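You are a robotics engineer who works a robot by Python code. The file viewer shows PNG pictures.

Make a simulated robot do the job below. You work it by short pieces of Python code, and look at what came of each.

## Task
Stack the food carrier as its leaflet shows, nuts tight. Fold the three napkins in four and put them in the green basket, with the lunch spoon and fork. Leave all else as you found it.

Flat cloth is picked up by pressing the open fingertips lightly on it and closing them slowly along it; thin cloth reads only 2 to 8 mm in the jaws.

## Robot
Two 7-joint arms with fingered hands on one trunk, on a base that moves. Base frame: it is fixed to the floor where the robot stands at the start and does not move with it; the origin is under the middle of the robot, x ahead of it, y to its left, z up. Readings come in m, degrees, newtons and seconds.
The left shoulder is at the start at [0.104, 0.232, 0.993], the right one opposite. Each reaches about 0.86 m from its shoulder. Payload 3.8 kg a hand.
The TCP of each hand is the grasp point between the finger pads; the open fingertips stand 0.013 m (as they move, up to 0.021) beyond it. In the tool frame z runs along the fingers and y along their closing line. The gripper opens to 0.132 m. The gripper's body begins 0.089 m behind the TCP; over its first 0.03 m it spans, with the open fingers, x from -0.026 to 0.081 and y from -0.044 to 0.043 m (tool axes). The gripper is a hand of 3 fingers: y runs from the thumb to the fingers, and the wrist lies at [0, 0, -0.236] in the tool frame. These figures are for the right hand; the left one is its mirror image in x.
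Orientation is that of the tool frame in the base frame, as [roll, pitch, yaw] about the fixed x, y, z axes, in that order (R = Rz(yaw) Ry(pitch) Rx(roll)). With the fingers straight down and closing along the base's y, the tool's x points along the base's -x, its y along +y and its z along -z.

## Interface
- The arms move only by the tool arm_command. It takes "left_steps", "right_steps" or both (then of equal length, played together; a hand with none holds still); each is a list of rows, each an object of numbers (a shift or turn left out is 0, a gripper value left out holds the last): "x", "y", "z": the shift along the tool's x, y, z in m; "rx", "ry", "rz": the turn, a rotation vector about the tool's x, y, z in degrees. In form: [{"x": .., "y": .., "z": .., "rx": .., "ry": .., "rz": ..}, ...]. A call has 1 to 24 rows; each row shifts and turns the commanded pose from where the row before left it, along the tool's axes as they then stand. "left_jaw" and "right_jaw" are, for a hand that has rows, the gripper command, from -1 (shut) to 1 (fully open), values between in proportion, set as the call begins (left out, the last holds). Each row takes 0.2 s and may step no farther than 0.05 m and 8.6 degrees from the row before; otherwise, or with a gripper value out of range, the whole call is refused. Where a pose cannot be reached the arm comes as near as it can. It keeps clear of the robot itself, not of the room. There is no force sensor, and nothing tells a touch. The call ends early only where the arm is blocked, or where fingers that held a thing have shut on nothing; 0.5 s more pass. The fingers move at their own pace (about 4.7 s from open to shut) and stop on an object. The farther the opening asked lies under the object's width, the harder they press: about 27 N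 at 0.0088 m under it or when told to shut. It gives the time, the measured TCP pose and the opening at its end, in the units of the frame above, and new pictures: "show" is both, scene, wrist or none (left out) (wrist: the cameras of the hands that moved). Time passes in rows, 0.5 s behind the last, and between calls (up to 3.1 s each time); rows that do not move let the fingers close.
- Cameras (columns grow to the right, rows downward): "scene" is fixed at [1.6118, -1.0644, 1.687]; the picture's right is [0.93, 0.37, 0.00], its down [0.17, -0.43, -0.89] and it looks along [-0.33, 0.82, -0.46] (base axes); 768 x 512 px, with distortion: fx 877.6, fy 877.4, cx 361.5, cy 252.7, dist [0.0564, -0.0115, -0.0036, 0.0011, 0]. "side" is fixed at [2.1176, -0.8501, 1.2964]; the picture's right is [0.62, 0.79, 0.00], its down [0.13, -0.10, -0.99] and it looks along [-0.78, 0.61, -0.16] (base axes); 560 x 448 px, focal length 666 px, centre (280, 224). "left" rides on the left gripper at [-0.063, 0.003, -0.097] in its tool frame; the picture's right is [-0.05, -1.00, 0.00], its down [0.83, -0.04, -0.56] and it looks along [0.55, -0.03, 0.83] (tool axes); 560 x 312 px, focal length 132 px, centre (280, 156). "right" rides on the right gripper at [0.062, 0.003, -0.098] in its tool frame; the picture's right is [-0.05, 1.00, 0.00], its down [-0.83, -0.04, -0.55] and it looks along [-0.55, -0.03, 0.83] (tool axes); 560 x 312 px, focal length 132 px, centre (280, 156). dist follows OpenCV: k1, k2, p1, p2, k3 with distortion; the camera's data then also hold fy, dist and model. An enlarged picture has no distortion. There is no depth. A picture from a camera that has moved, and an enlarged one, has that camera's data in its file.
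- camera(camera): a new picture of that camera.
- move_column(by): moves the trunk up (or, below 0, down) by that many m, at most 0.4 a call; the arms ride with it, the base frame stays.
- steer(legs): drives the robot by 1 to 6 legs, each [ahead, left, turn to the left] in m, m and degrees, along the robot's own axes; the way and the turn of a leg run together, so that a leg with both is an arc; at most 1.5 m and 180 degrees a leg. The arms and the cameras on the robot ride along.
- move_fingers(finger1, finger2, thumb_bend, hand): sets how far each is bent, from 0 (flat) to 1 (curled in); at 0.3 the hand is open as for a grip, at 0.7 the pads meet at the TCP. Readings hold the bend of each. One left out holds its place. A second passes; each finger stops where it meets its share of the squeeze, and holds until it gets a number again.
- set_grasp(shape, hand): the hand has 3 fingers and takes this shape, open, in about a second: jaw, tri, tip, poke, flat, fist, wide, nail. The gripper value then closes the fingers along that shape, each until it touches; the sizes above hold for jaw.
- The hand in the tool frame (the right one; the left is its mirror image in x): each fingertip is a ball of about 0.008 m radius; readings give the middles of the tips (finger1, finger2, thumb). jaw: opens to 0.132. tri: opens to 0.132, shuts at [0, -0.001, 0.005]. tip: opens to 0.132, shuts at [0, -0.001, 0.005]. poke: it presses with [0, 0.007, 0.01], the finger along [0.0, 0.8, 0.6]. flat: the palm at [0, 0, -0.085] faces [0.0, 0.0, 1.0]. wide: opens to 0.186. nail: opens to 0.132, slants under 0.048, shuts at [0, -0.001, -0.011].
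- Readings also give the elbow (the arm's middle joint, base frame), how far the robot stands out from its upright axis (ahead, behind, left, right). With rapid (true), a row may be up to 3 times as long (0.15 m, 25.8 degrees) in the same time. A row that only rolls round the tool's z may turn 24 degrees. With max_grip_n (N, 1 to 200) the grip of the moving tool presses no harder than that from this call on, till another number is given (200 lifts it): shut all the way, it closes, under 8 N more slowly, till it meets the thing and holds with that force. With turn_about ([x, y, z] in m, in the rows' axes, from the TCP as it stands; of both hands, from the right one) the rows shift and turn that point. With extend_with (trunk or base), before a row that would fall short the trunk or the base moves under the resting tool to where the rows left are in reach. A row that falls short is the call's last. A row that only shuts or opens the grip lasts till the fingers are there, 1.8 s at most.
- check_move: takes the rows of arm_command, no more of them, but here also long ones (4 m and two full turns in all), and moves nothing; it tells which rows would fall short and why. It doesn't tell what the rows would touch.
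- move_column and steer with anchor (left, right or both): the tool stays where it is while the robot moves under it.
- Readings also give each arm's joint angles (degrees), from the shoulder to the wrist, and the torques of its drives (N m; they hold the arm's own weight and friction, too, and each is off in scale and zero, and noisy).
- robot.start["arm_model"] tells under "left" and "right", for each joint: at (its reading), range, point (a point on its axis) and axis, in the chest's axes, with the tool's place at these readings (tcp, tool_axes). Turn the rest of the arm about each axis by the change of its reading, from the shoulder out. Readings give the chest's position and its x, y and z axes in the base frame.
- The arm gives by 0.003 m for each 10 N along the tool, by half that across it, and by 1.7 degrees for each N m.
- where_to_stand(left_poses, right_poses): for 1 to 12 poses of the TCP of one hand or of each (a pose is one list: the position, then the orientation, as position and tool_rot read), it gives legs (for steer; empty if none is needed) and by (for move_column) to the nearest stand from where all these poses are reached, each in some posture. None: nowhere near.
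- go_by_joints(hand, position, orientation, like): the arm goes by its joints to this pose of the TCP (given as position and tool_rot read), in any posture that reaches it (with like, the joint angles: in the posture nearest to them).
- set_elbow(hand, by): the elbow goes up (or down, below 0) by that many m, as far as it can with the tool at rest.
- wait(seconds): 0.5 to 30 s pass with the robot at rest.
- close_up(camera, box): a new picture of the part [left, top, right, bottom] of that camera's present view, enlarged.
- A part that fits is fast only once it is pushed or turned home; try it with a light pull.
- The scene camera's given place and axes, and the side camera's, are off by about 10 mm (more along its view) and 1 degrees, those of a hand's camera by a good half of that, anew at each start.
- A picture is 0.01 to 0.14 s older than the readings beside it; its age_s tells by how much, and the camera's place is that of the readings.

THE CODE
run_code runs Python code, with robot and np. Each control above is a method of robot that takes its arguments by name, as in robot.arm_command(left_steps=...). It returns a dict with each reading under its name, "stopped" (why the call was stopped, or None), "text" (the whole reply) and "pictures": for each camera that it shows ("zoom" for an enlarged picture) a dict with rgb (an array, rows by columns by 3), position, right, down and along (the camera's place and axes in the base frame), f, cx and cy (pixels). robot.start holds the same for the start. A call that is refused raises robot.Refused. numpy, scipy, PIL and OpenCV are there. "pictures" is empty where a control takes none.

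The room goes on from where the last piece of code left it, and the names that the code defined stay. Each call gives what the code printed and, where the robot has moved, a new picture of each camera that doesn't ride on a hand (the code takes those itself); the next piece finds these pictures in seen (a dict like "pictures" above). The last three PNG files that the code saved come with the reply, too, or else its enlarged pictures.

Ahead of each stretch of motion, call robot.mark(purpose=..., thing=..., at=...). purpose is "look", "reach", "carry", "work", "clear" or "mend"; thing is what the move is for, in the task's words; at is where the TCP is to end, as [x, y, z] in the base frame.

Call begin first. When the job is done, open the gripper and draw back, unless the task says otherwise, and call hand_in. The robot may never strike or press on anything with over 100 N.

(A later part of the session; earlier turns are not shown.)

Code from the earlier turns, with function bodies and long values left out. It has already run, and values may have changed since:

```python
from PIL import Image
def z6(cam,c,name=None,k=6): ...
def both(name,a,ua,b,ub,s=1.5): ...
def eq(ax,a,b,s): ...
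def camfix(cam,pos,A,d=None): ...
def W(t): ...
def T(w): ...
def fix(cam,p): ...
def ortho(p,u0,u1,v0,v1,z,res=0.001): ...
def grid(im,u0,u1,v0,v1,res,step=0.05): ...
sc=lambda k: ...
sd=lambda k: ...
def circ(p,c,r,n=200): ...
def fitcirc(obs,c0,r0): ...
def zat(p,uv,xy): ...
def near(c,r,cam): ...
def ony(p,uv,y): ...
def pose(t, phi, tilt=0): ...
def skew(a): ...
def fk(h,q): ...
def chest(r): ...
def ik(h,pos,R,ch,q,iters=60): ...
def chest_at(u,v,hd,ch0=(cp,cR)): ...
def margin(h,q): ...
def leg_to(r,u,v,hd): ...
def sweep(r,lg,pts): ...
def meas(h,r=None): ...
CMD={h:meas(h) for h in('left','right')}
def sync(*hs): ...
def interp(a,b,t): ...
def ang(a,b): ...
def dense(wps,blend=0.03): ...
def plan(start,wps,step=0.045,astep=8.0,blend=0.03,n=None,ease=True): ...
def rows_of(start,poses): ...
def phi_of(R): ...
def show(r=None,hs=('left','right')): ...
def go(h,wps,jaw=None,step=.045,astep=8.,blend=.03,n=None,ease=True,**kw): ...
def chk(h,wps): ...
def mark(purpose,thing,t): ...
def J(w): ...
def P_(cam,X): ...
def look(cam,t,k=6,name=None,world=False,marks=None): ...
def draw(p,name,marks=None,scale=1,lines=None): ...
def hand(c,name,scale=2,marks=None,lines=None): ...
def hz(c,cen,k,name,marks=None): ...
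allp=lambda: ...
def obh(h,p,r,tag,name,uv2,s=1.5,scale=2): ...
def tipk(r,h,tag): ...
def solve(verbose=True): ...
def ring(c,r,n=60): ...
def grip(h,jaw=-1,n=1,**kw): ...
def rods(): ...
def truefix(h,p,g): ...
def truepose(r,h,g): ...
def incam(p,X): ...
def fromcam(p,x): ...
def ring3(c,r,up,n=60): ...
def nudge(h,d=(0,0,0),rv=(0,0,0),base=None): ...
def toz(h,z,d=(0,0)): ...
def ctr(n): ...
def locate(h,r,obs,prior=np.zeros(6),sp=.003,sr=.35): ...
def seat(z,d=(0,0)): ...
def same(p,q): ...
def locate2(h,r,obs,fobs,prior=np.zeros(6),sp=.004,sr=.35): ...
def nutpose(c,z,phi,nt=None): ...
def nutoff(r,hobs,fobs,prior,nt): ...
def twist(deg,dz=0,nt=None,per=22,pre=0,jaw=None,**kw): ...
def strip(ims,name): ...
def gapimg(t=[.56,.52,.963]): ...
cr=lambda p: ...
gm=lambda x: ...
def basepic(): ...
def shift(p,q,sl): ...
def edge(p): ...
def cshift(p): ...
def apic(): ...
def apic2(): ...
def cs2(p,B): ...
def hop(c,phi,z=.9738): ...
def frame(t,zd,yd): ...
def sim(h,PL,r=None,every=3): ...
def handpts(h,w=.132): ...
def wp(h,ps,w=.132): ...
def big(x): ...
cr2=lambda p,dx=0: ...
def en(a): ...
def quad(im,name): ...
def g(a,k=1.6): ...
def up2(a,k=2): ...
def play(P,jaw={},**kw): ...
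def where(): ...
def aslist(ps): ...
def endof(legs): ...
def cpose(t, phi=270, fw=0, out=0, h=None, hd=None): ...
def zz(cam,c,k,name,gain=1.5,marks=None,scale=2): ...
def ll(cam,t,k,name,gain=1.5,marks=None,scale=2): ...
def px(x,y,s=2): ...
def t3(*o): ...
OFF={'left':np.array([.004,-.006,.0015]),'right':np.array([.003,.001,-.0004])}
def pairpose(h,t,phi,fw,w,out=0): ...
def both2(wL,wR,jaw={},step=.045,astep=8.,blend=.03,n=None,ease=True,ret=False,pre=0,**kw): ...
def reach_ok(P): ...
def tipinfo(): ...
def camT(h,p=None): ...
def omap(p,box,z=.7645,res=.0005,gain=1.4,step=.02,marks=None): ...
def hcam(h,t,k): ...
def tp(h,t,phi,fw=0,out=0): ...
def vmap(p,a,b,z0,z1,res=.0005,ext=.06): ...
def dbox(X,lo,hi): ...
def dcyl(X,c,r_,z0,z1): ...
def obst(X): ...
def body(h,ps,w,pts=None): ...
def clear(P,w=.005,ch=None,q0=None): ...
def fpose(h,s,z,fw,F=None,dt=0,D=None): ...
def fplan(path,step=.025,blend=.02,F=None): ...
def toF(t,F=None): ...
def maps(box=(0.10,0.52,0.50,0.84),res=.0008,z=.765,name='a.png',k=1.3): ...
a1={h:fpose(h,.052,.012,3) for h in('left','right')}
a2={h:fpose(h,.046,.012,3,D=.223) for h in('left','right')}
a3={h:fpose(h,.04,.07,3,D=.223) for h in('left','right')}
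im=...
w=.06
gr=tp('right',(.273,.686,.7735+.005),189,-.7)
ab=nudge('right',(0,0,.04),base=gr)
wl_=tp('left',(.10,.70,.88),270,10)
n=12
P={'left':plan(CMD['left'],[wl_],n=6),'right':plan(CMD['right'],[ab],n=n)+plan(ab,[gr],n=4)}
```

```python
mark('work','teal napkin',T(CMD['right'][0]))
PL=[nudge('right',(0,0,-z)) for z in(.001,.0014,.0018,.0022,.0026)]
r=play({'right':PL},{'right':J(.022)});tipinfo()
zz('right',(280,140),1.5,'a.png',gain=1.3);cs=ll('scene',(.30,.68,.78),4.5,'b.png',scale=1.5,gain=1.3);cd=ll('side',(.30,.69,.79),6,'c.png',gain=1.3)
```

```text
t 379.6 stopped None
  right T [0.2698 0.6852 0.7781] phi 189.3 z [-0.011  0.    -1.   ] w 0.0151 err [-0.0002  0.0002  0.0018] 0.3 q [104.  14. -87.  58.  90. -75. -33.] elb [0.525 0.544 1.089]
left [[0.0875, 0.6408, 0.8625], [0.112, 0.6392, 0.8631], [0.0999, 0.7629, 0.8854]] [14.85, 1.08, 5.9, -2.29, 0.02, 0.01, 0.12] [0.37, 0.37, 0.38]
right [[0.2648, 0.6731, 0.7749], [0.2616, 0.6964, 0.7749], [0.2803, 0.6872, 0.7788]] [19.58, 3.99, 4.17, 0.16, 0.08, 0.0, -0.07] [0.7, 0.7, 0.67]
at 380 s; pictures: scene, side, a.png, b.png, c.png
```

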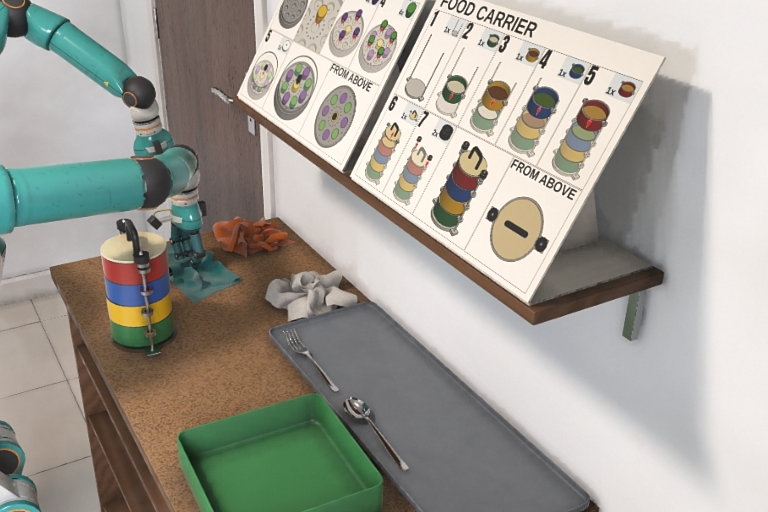

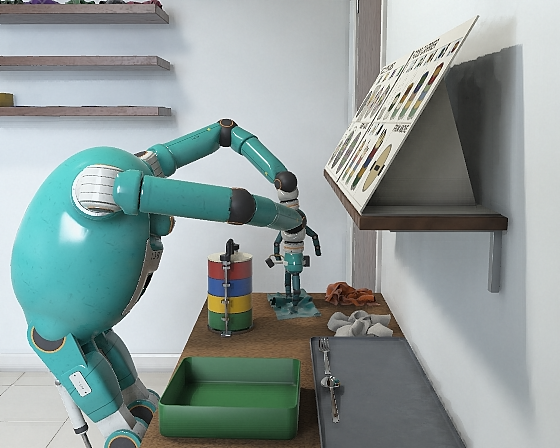

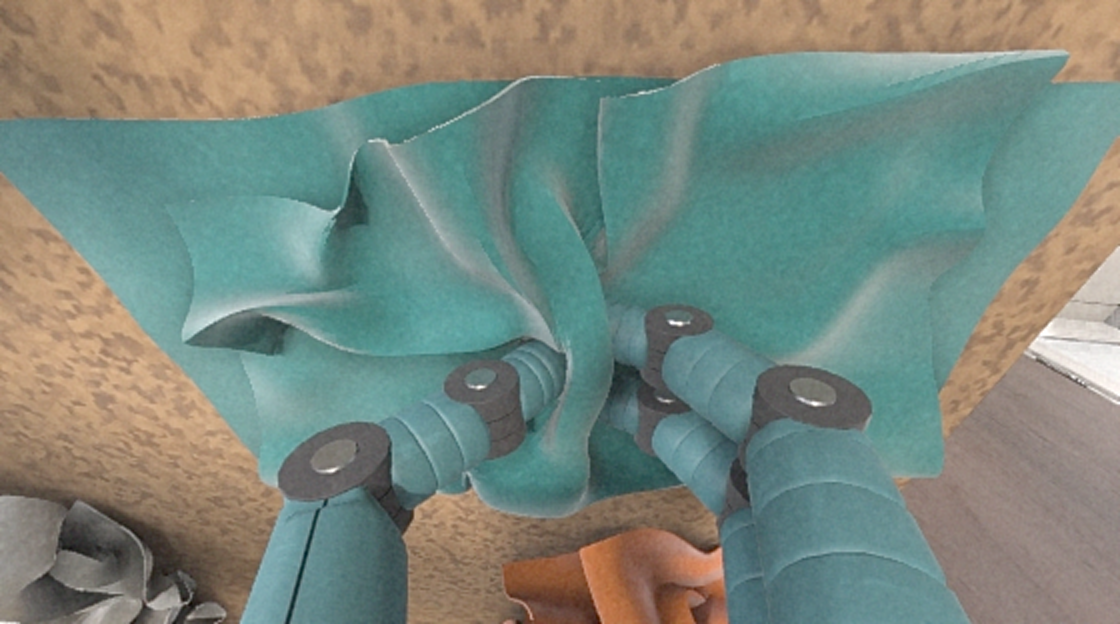

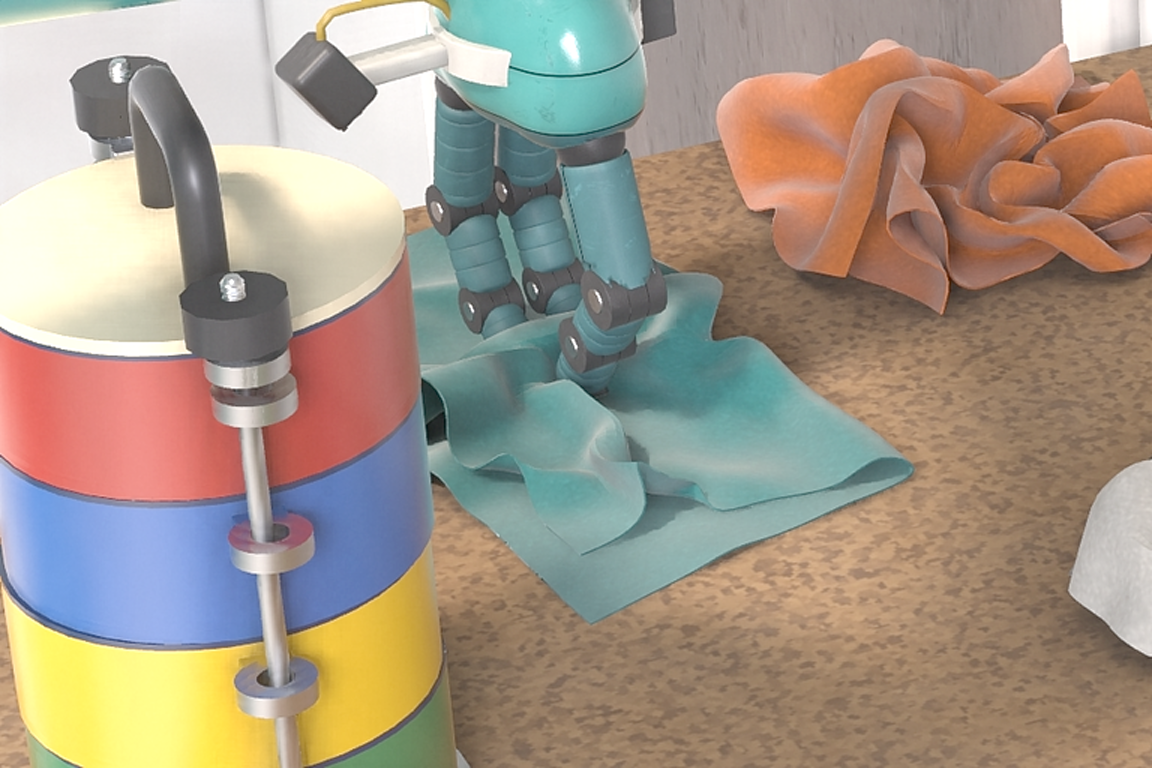

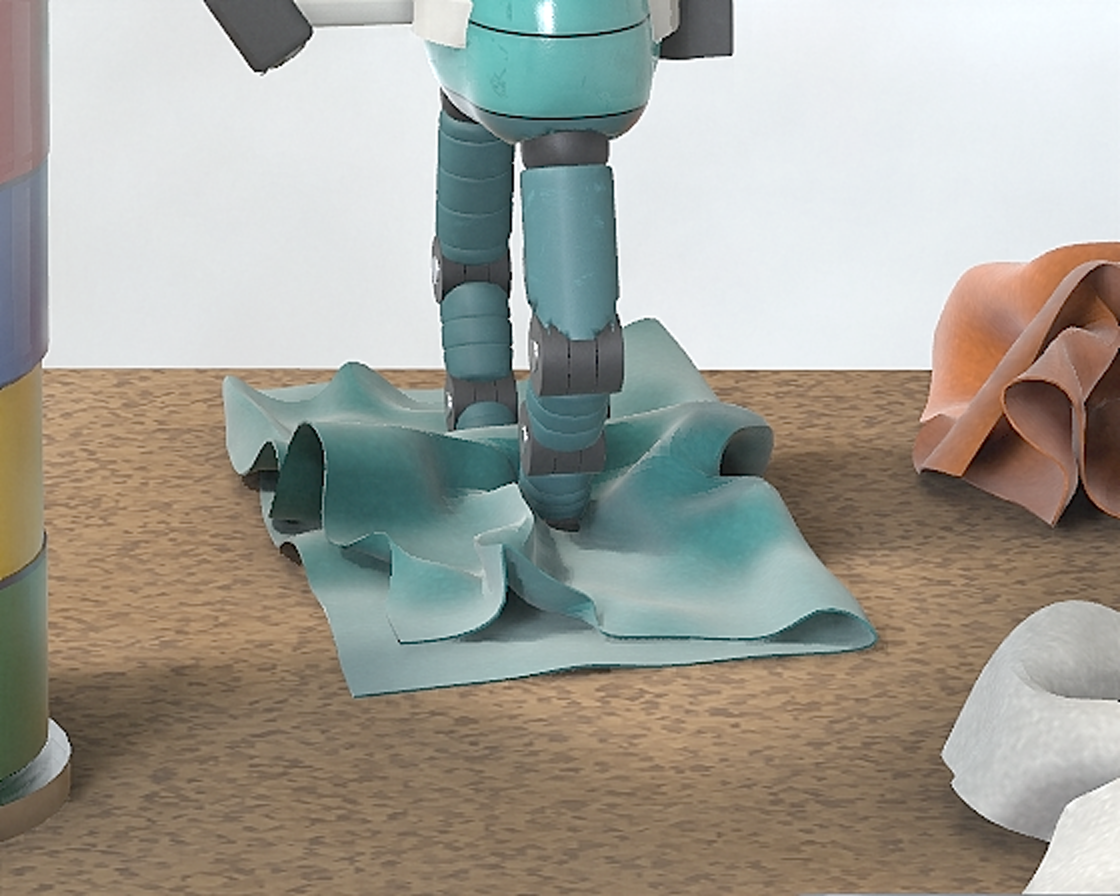

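```python
e1=np.array([np.cos(np.radians(9)),np.sin(np.radians(9)),0])
b0=CMD['right'];b1=nudge('right',-.016*e1+[0,0,.0025],base=b0)
mark('mend','teal napkin',T(b1[0]))
r=play({'right':plan(b0,[b1],n=3,ease=False)},{'right':J(.031)});tipinfo()
upp=nudge('right',(0,0,.05));ab=tp('right',(.366,.690,.825),194,-.7)
mark('reach','teal napkin',(.366,.690,.778))
r=go('right',[upp,ab],jaw=J(.046),step=.03,blend=.02)
zr=zz('right',(280,130),1.8,'a.png',gain=1.3);cs=ll('scene',(.33,.68,.78),6,'b.png',scale=1.5,gain=1.3);cd=ll('side',(.34,.69,.79),6,'c.png',gain=1.3)
```

```text
t 381.3 stopped None
  right T [0.2549 0.683  0.7797] phi 189.3 z [-0.01  -0.002 -1.   ] w 0.0351 err [0.0007 0.0005 0.0009] 0.3 q [104.  12. -86.  55.  90. -75. -33.] elb [0.509 0.54  1.088]
left [[0.0875, 0.6406, 0.8627], [0.112, 0.639, 0.8632], [0.1, 0.7627, 0.8856]] [15.48, 1.92, 6.07, -2.03, 0.0, 0.06, 0.1] [0.37, 0.37, 0.38]
right [[0.235, 0.6681, 0.7744], [0.2315, 0.6918, 0.7748], [0.2851, 0.6891, 0.7752]] [20.39, 3.21, 4.48, 0.02, 0.05, 0.13, -0.08] [0.6, 0.6, 0.59]
t 383.2 stopped None
  right T [0.3631 0.6889 0.8248] phi 194.2 z [-0.011  0.001 -1.   ] w 0.0446 err [ 0.0001 -0.0001 -0.0006] 0.3 q [105.  33. -86.  79.  92. -76. -36.] elb [0.625 0.554 1.128]
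at 383 s; pictures: scene, side, a.png, b.png, c.png
```

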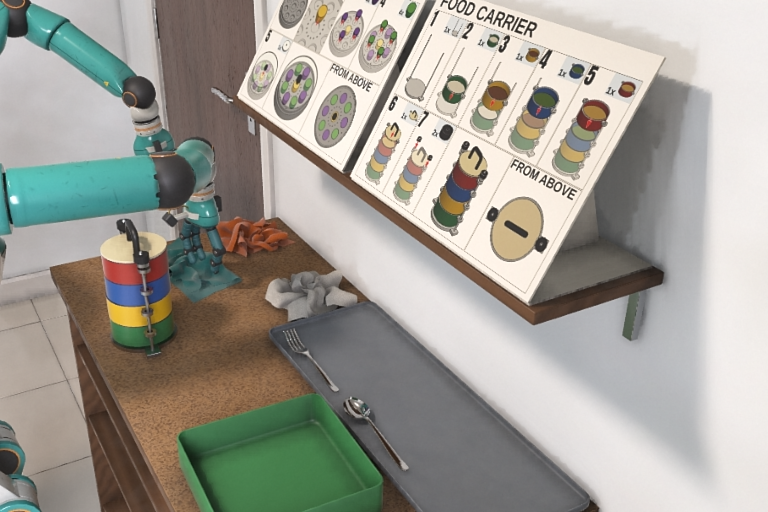

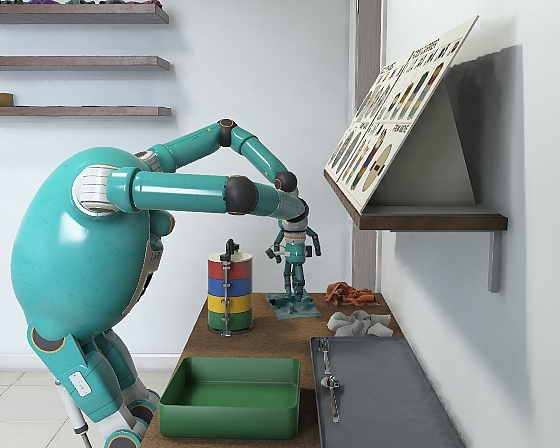

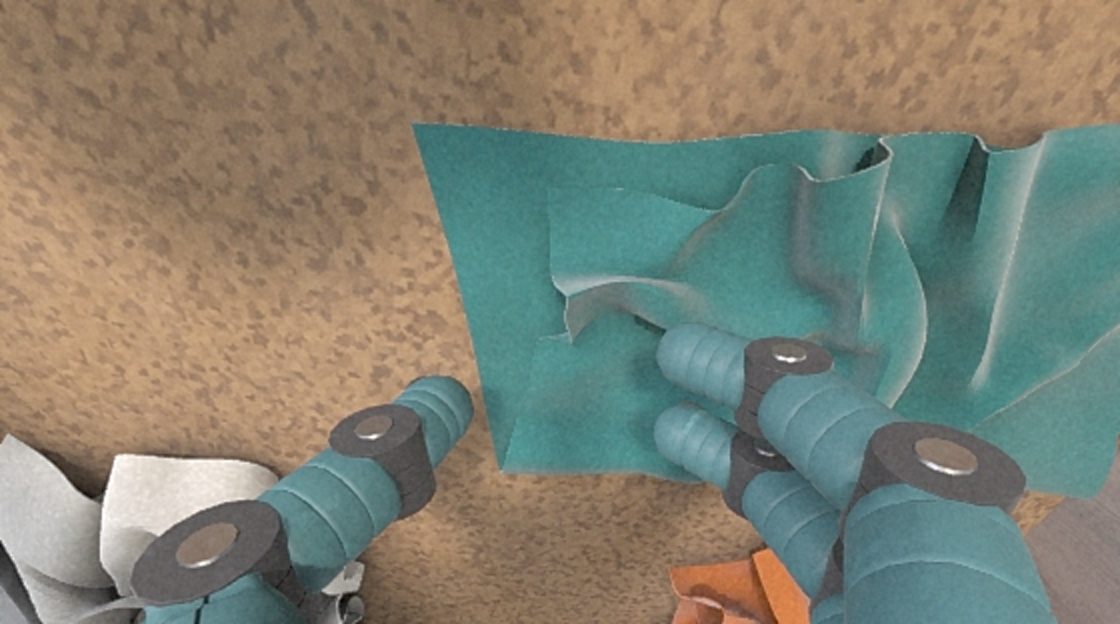

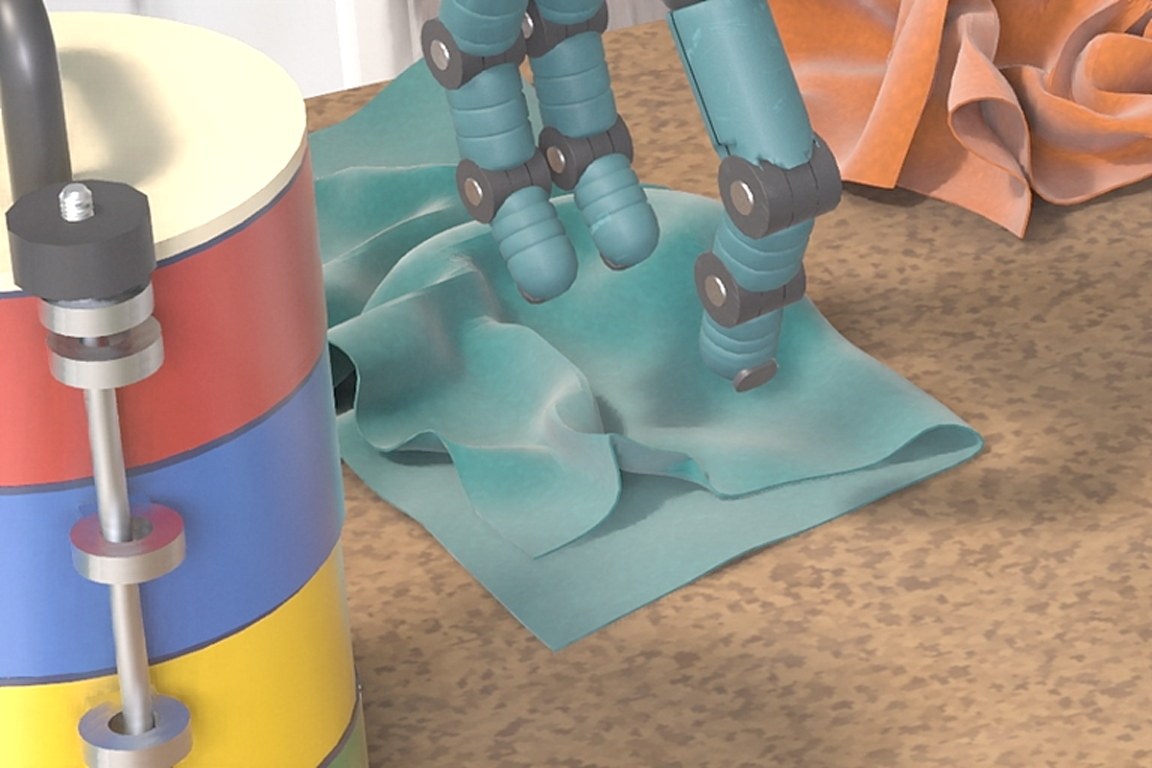

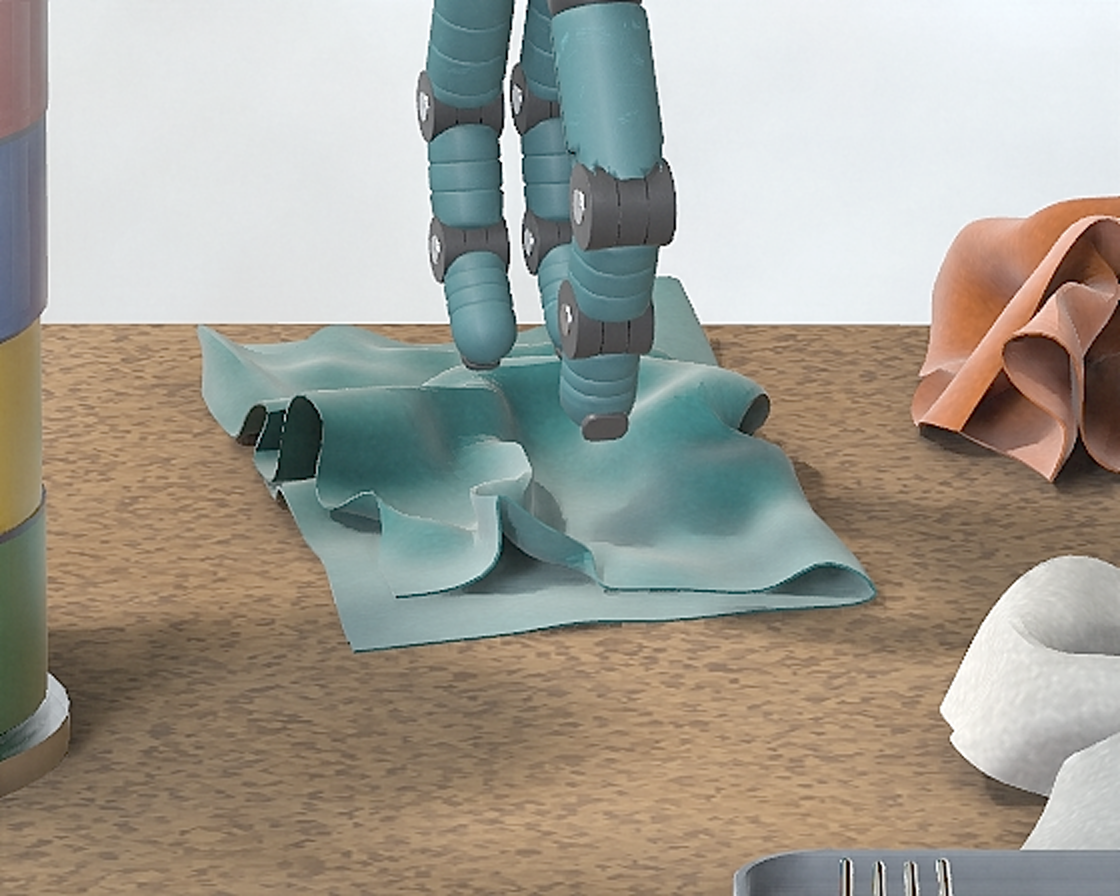

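```python
c=hcam('right',(.37,.69,.765),2.2)
gp=tp('right',(.364,.690,.7785),194,-.7);mk=[a+OFF['right'] for a in wp('right',gp,.046)[[0,4,8]]];print(np.round(mk,4))
bx=(0.27,0.45,0.61,0.79)
Image.fromarray(np.concatenate([omap(c,bx,.765,.0003,marks=mk),omap(cs,bx,.765,.0003,marks=mk)],1)).save('a.png')
```

```text
[[0.3368 0.6708 0.7739]
 [0.331  0.6941 0.7739]
 [0.394  0.6975 0.7741]]
at 383 s; pictures: a.png
```

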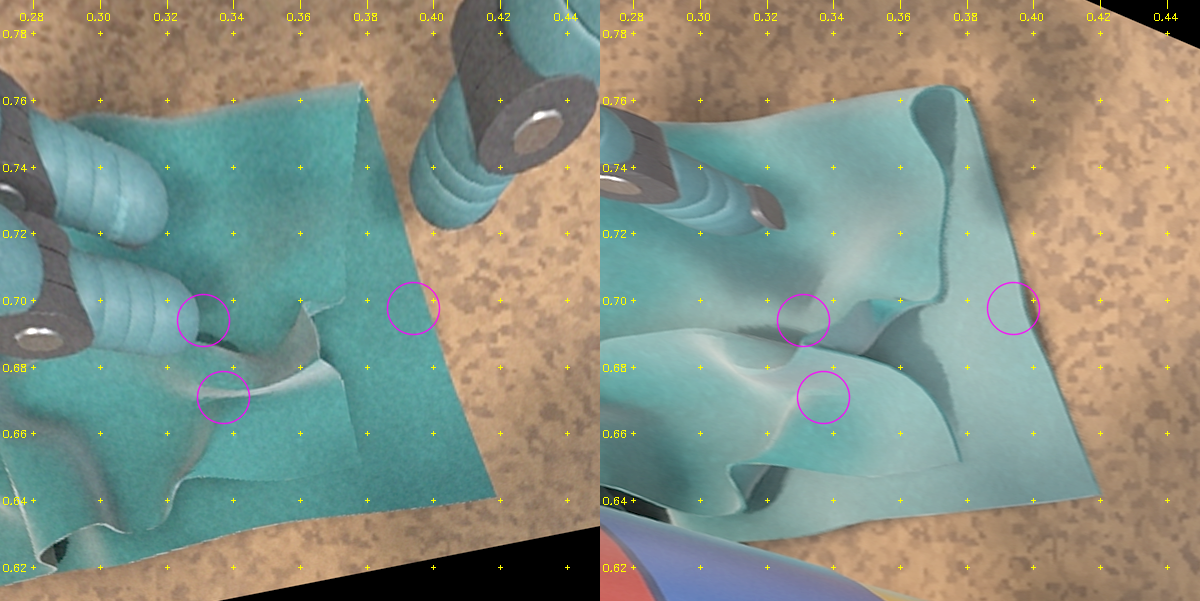

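```python
gp=tp('right',(.3555,.6915,.7725+.0045),194,-1)
e1=np.array([np.cos(np.radians(14)),np.sin(np.radians(14)),0])
ab=nudge('right',(0,0,.012),base=gp)
r=play({'right':plan(CMD['right'],[ab],n=3)+plan(ab,[gp],n=2)});tipinfo()
mark('work','teal napkin',T(gp[0]))
r=play({'right':plan(gp,[nudge('right',-.007*e1+[0,0,-.001],base=gp)],n=4,ease=False)},{'right':J(.018)});tipinfo()
zr=zz('right',(280,135),2.2,'a.png',gain=1.3);cs=ll('scene',(.33,.68,.78),6,'b.png',scale=1.5,gain=1.3);cd=ll('side',(.34,.69,.79),6,'c.png',gain=1.3)
```

```text
t 384.7 stopped None
  right T [0.3527 0.6913 0.7797] phi 194.0 z [-0.017  0.003 -1.   ] w 0.0451 err [0.0002 0.0008 0.0023] 0.4 q [102.  29. -87.  74.  89. -73. -37.] elb [0.609 0.553 1.099]
left [[0.0874, 0.6403, 0.8627], [0.112, 0.6386, 0.8633], [0.0998, 0.7624, 0.8856]] [14.9, 1.05, 5.82, -2.2, 0.03, 0.03, 0.08] [0.37, 0.37, 0.38]
right [[0.3293, 0.6732, 0.7752], [0.3224, 0.6967, 0.775], [0.3867, 0.7005, 0.7747]] [18.96, 3.56, 4.7, -0.81, -0.11, 0.17, -0.09] [0.56, 0.56, 0.56]
t 386.1 stopped None
  right T [0.3461 0.6894 0.7771] phi 194.0 z [-0.019 -0.003 -1.   ] w 0.0089 err [0.0004 0.0006 0.0007] 0.1 q [101.  28. -87.  73.  89. -73. -37.] elb [0.603 0.552 1.096]
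left [[0.0875, 0.6407, 0.8626], [0.112, 0.6391, 0.8632], [0.0999, 0.7628, 0.8855]] [14.99, 1.21, 6.02, -1.75, 0.01, 0.05, 0.14] [0.37, 0.37, 0.38]
right [[0.3455, 0.6778, 0.7746], [0.3385, 0.6995, 0.7731], [0.3555, 0.6922, 0.7756]] [20.77, 3.41, 5.57, 0.23, 0.07, 0.11, -0.08] [0.71, 0.71, 0.68]
at 386 s; pictures: scene, side, a.png, b.png, c.png
```

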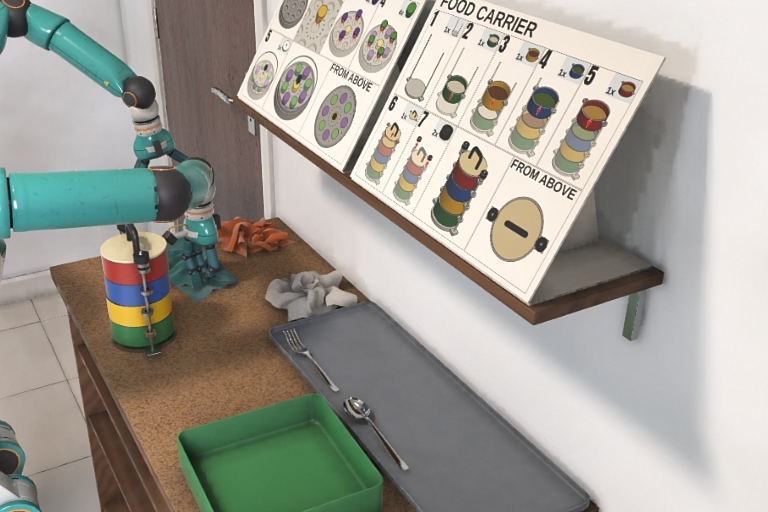

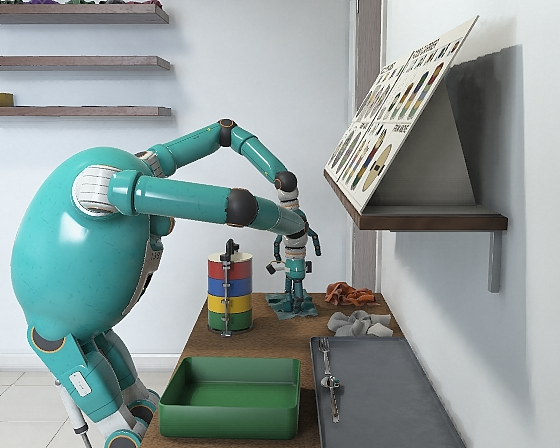

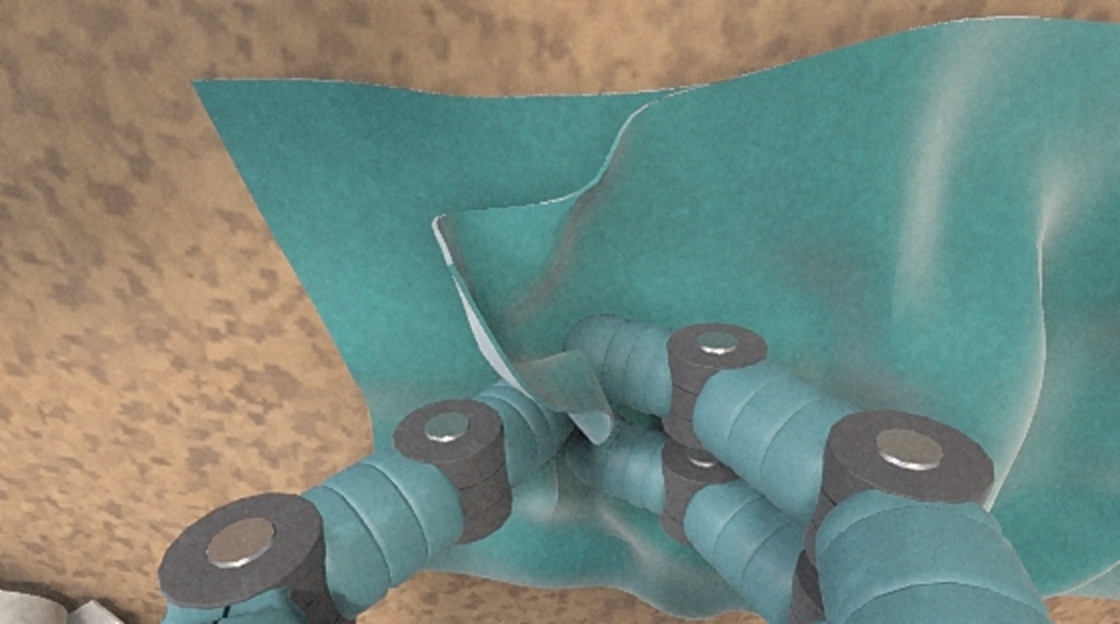

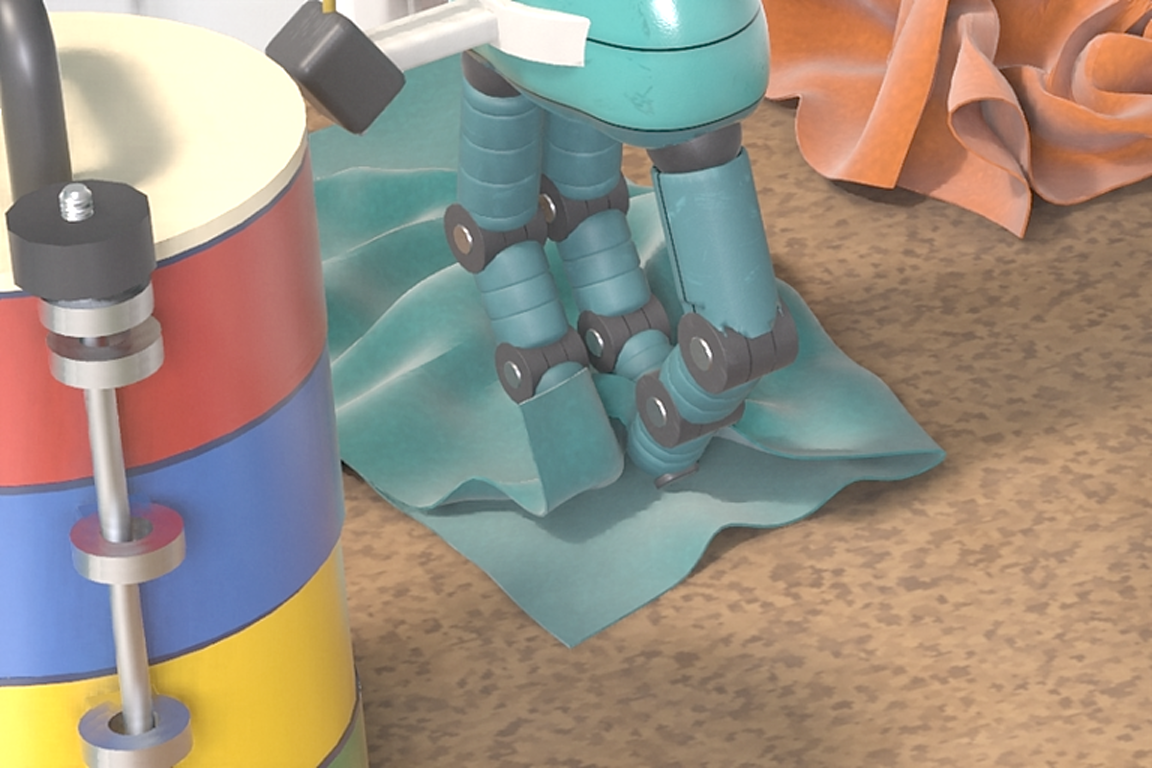

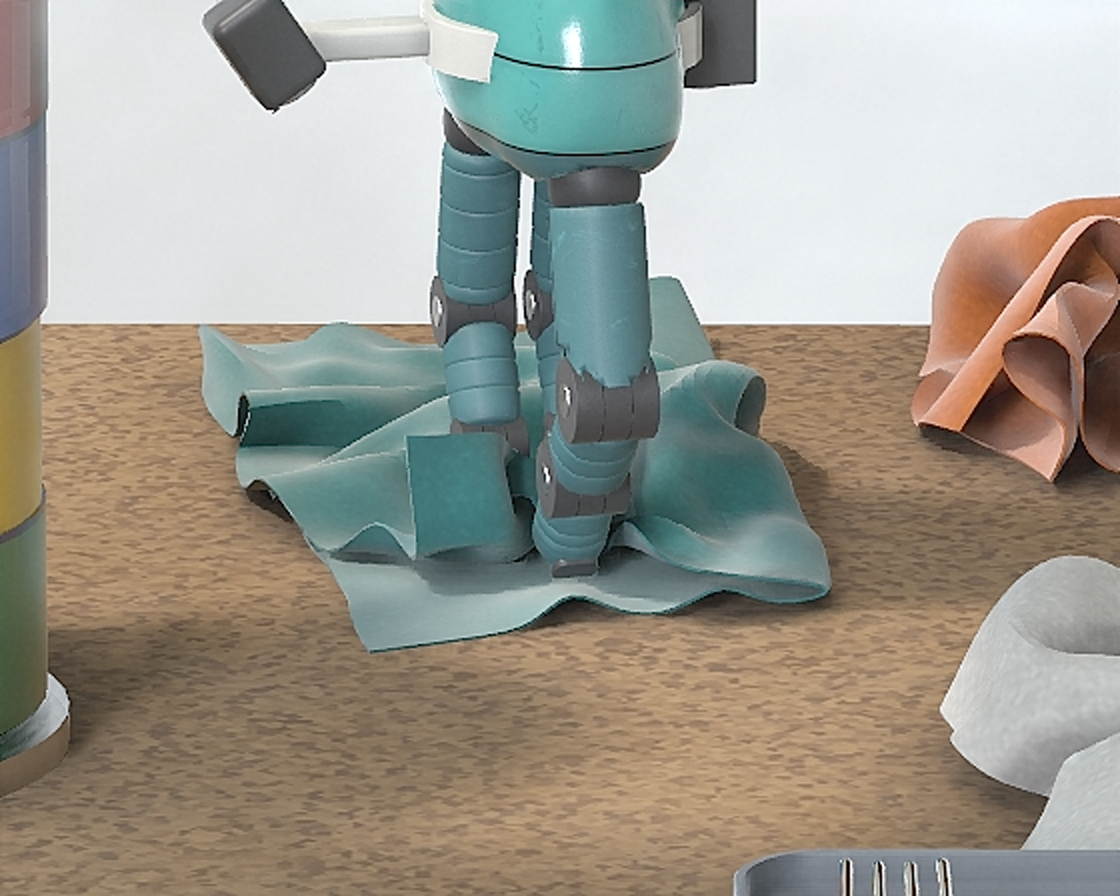

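```python
r=play({'right':[CMD['right']]},{'right':-1});tipinfo()
r=go('right',[nudge('right',(0,0,.03))],n=3);tipinfo()
zr=zz('right',(280,135),2.2,'a.png',gain=1.3);cs=ll('scene',(.33,.68,.78),6,'b.png',scale=1.5,gain=1.3);cd=ll('side',(.34,.69,.79),6,'c.png',gain=1.3)
```

```text
t 387.1 stopped None
  right T [0.3453 0.6893 0.7773] phi 194.0 z [-0.021 -0.002 -1.   ] w 0.0038 err [-0.0004  0.0005  0.0009] 0.3 q [101.  28. -87.  73.  89. -73. -37.] elb [0.602 0.552 1.096]
left [[0.0875, 0.6405, 0.8626], [0.112, 0.6389, 0.8632], [0.0999, 0.7627, 0.8855]] [15.25, 2.05, 5.96, -1.99, 0.02, 0.07, 0.11] [0.37, 0.37, 0.38]
right [[0.3456, 0.6771, 0.7744], [0.3406, 0.7001, 0.7737], [0.3527, 0.6902, 0.7754]] [19.89, 4.48, 4.67, -0.14, -0.04, -0.06, -0.1] [0.71, 0.72, 0.7]
t 388.1 stopped None
  right T [0.3463 0.6887 0.8062] phi 194.0 z [-0.019 -0.003 -1.   ] w 0.0027 err [ 0.0006 -0.0001 -0.0002] 0.1 q [104.  30. -87.  75.  92. -75. -36.] elb [0.607 0.554 1.116]
left [[0.0875, 0.6407, 0.8622], [0.112, 0.6391, 0.8627], [0.1, 0.7629, 0.8851]] [15.77, 1.85, 6.12, -1.93, -0.02, 0.17, 0.13] [0.37, 0.37, 0.38]
right [[0.3477, 0.6767, 0.802], [0.3423, 0.7002, 0.8033], [0.3538, 0.6896, 0.8043]] [22.39, 4.32, 6.44, -0.75, 0.11, -0.04, -0.1] [0.72, 0.72, 0.71]
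at 388 s; pictures: scene, side, a.png, b.png, c.png
```

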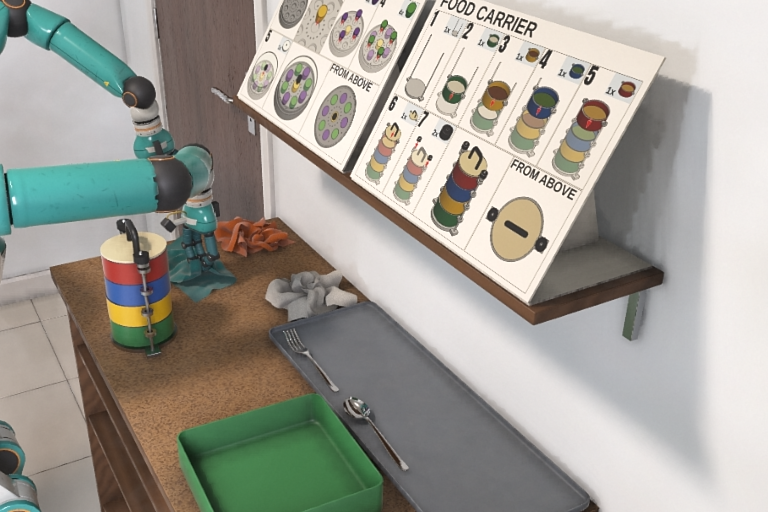

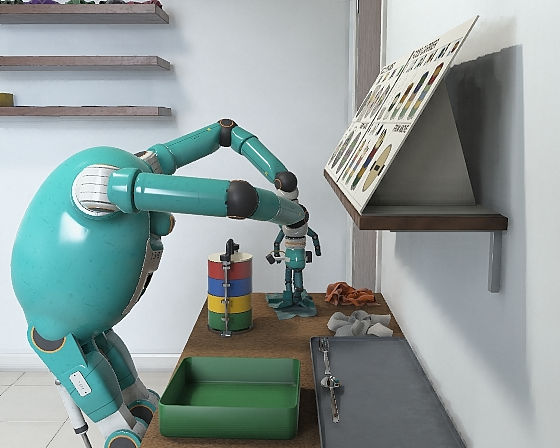

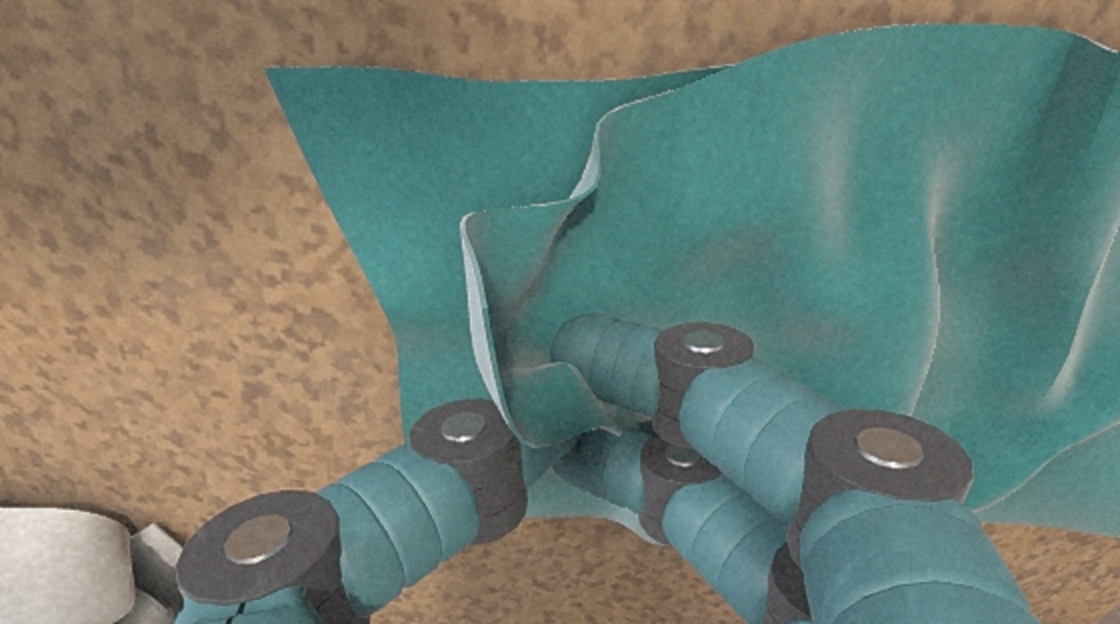

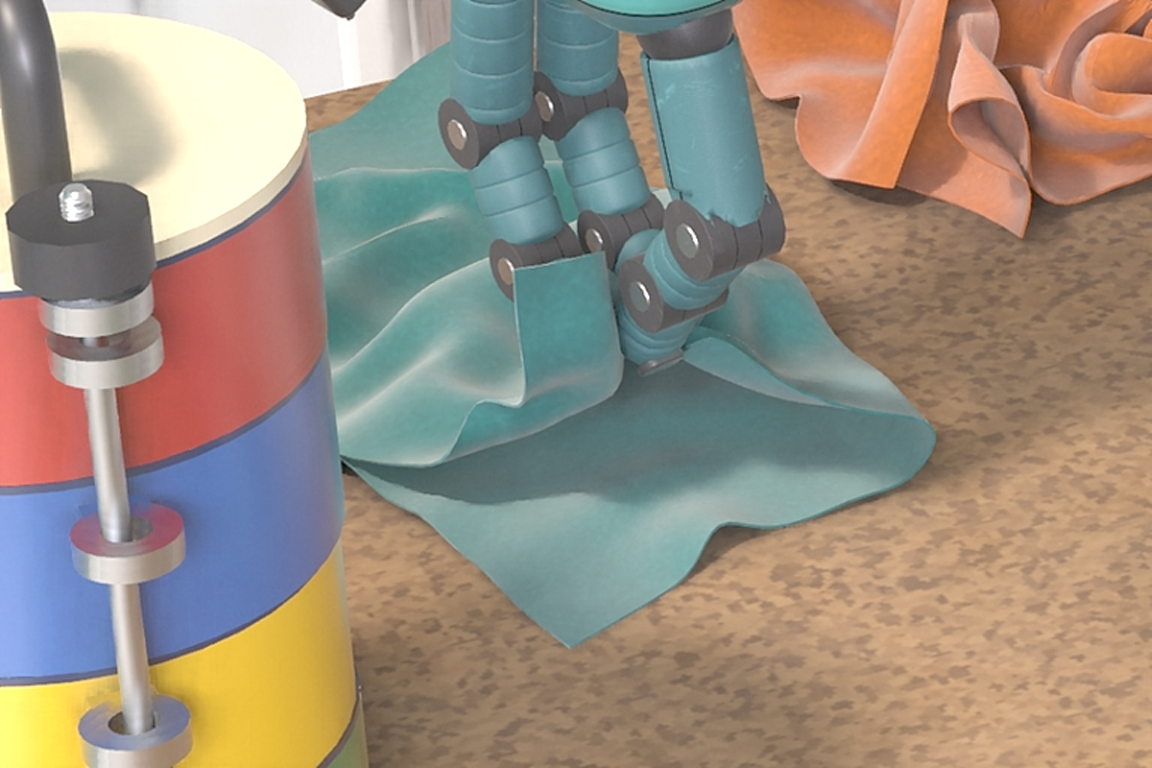

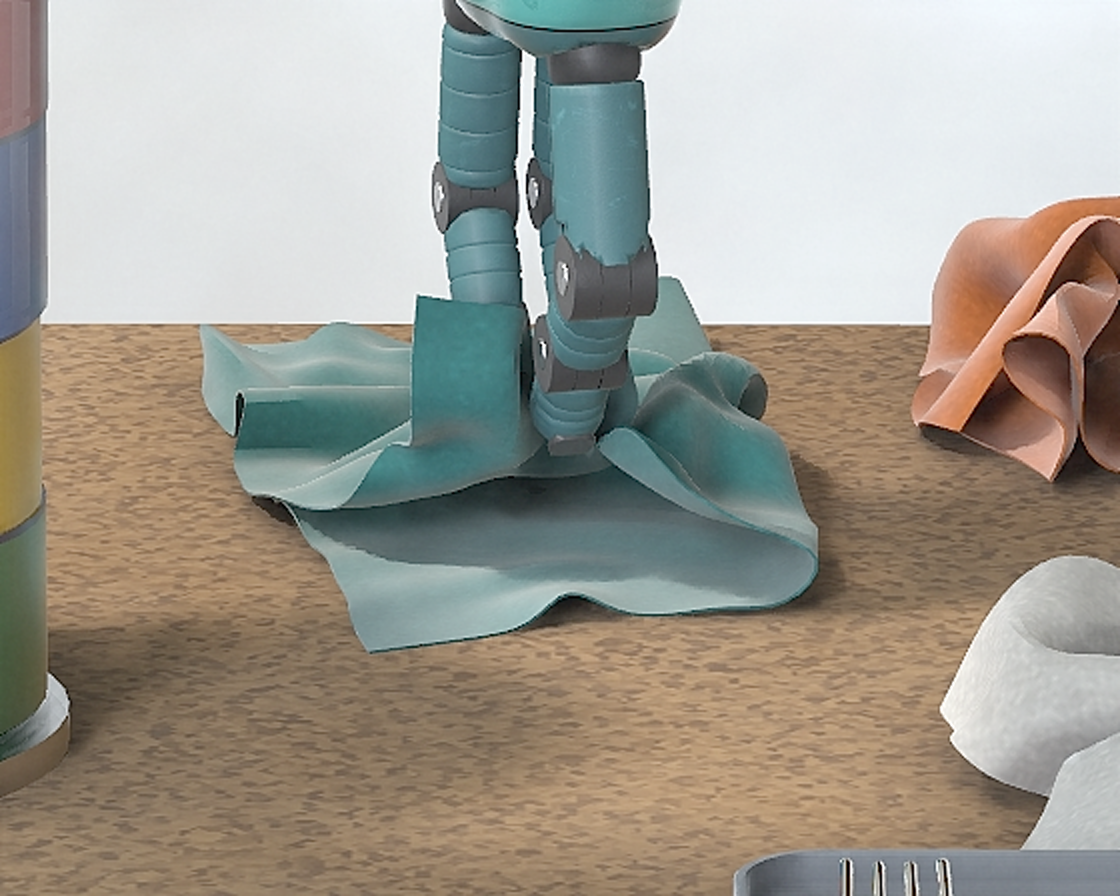

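```python
zl=zz('left',(255,165),2.2,'a.png',gain=1.3)
c=hcam('left',(.19,.69,.765),2.2);bx=(0.08,0.32,0.58,0.84)
Image.fromarray(omap(c,bx,.766,.0003)).save('b.png')
p=hand('left','c.png')
```

```text
at 388 s; pictures: a.png, b.png, c.png
```

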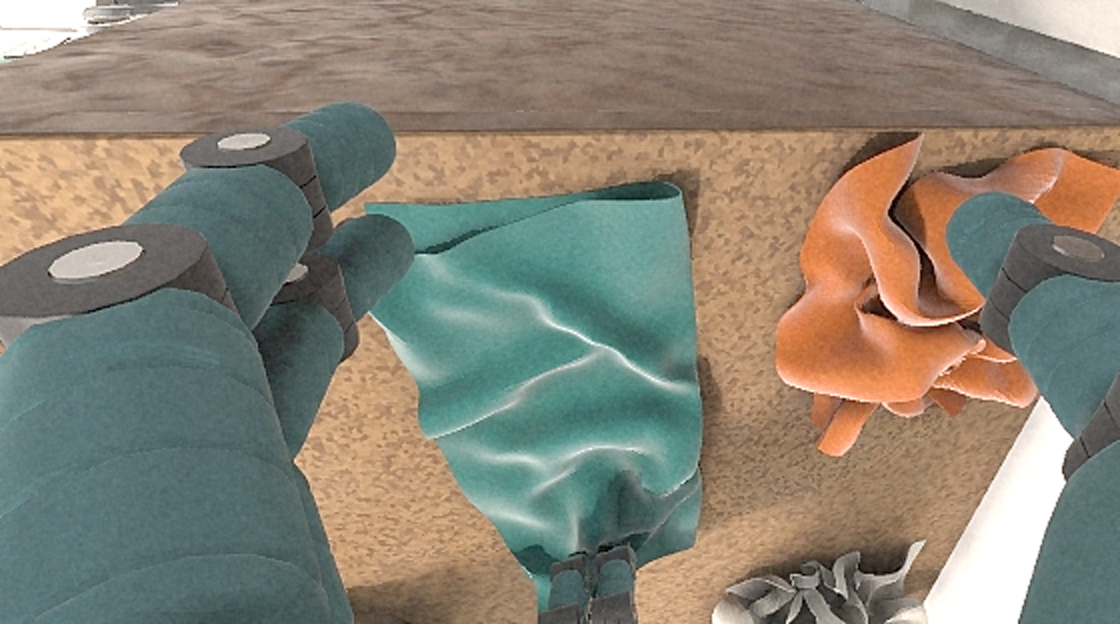

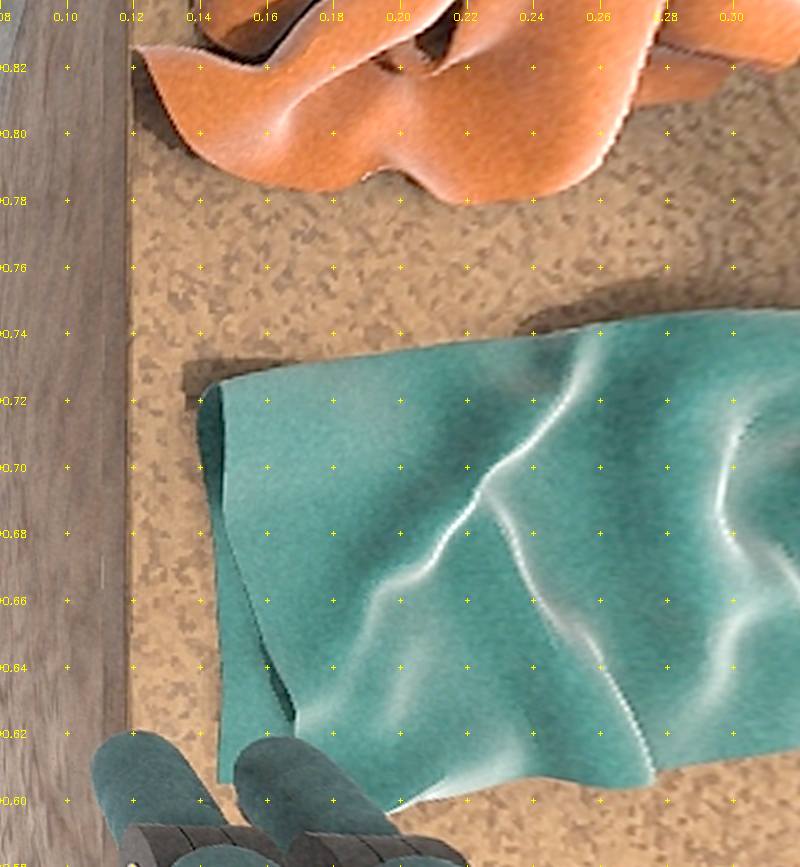

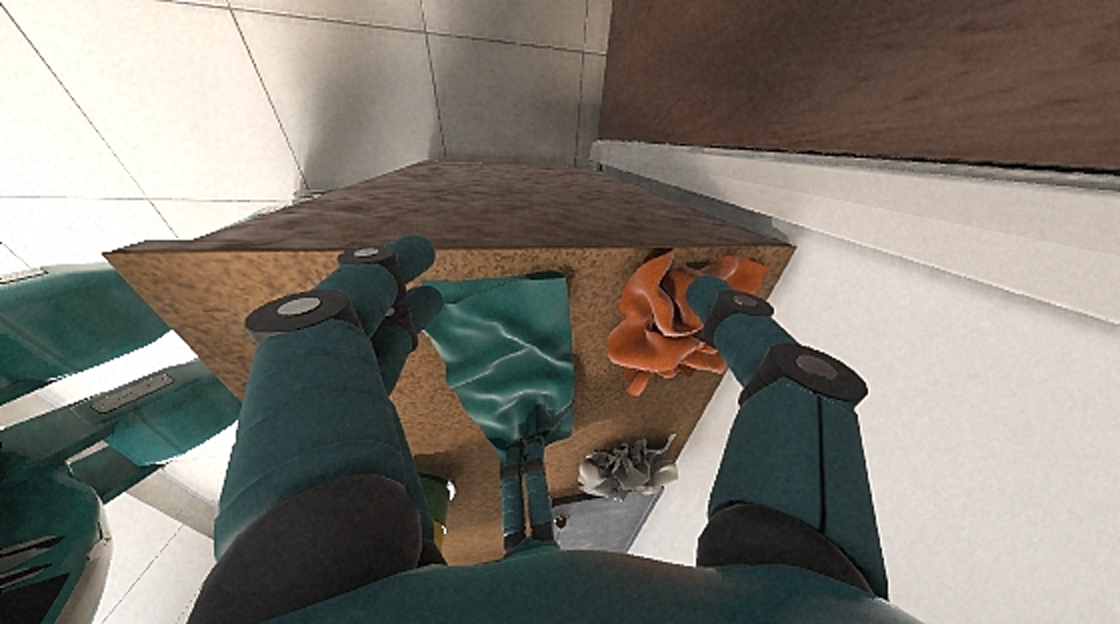

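```python
w=.035
gl=tp('left',(.162,.7155,.7745+.0045),276,-1)
ab=nudge('left',(0,0,.035),base=gl)
PL=plan(CMD['left'],[ab],n=10)+plan(ab,[gl],n=4)
mark('reach','teal napkin',T(gl[0]))
r=play({'left':PL},{'left':J(w)});tipinfo()
zz('left',(280,135),3,'a.png',gain=1.3)
r=play({'left':[CMD['left']]},{'left':-1});tipinfo()
zz('left',(280,135),3,'b.png',gain=1.3)
```

```text
t 391.5 stopped None
  left T [0.158  0.7213 0.7778] phi 276.1 z [ 0.003 -0.015 -1.   ] w 0.0356 err [-0.     -0.0002  0.0003] 0.2 q [ 114.   49. -120.   79.  -66.   53.   48.] elb [0.012 0.528 1.185]
left [[0.1522, 0.689, 0.7746], [0.1767, 0.6903, 0.7747], [0.1594, 0.7417, 0.7751]] [16.63, 3.88, 4.84, -2.02, 0.15, -0.05, 0.09] [0.6, 0.59, 0.59]
right [[0.3479, 0.6766, 0.8019], [0.3426, 0.7002, 0.8032], [0.354, 0.6896, 0.8042]] [22.01, 4.73, 6.46, -0.51, 0.04, 0.08, -0.07] [0.72, 0.72, 0.71]
t 394.2 stopped None
  left T [0.1585 0.7212 0.7783] phi 276.1 z [ 0.003 -0.014 -1.   ] w 0.0 err [ 0.0005 -0.0003  0.0008] 0.2 q [ 114.   49. -120.   80.  -66.   53.   48.] elb [0.012 0.528 1.186]
left [[0.1509, 0.7088, 0.7745], [0.1753, 0.7131, 0.7744], [0.1611, 0.724, 0.7755]] [15.98, 3.95, 4.51, -2.01, -0.13, -0.06, 0.06] [0.71, 0.71, 0.7]
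right [[0.3478, 0.6765, 0.802], [0.3425, 0.7, 0.8033], [0.3539, 0.6895, 0.8043]] [22.3, 4.38, 6.36, -0.57, 0.05, 0.07, -0.06] [0.72, 0.72, 0.71]
at 394 s; pictures: scene, side, a.png, b.png
```

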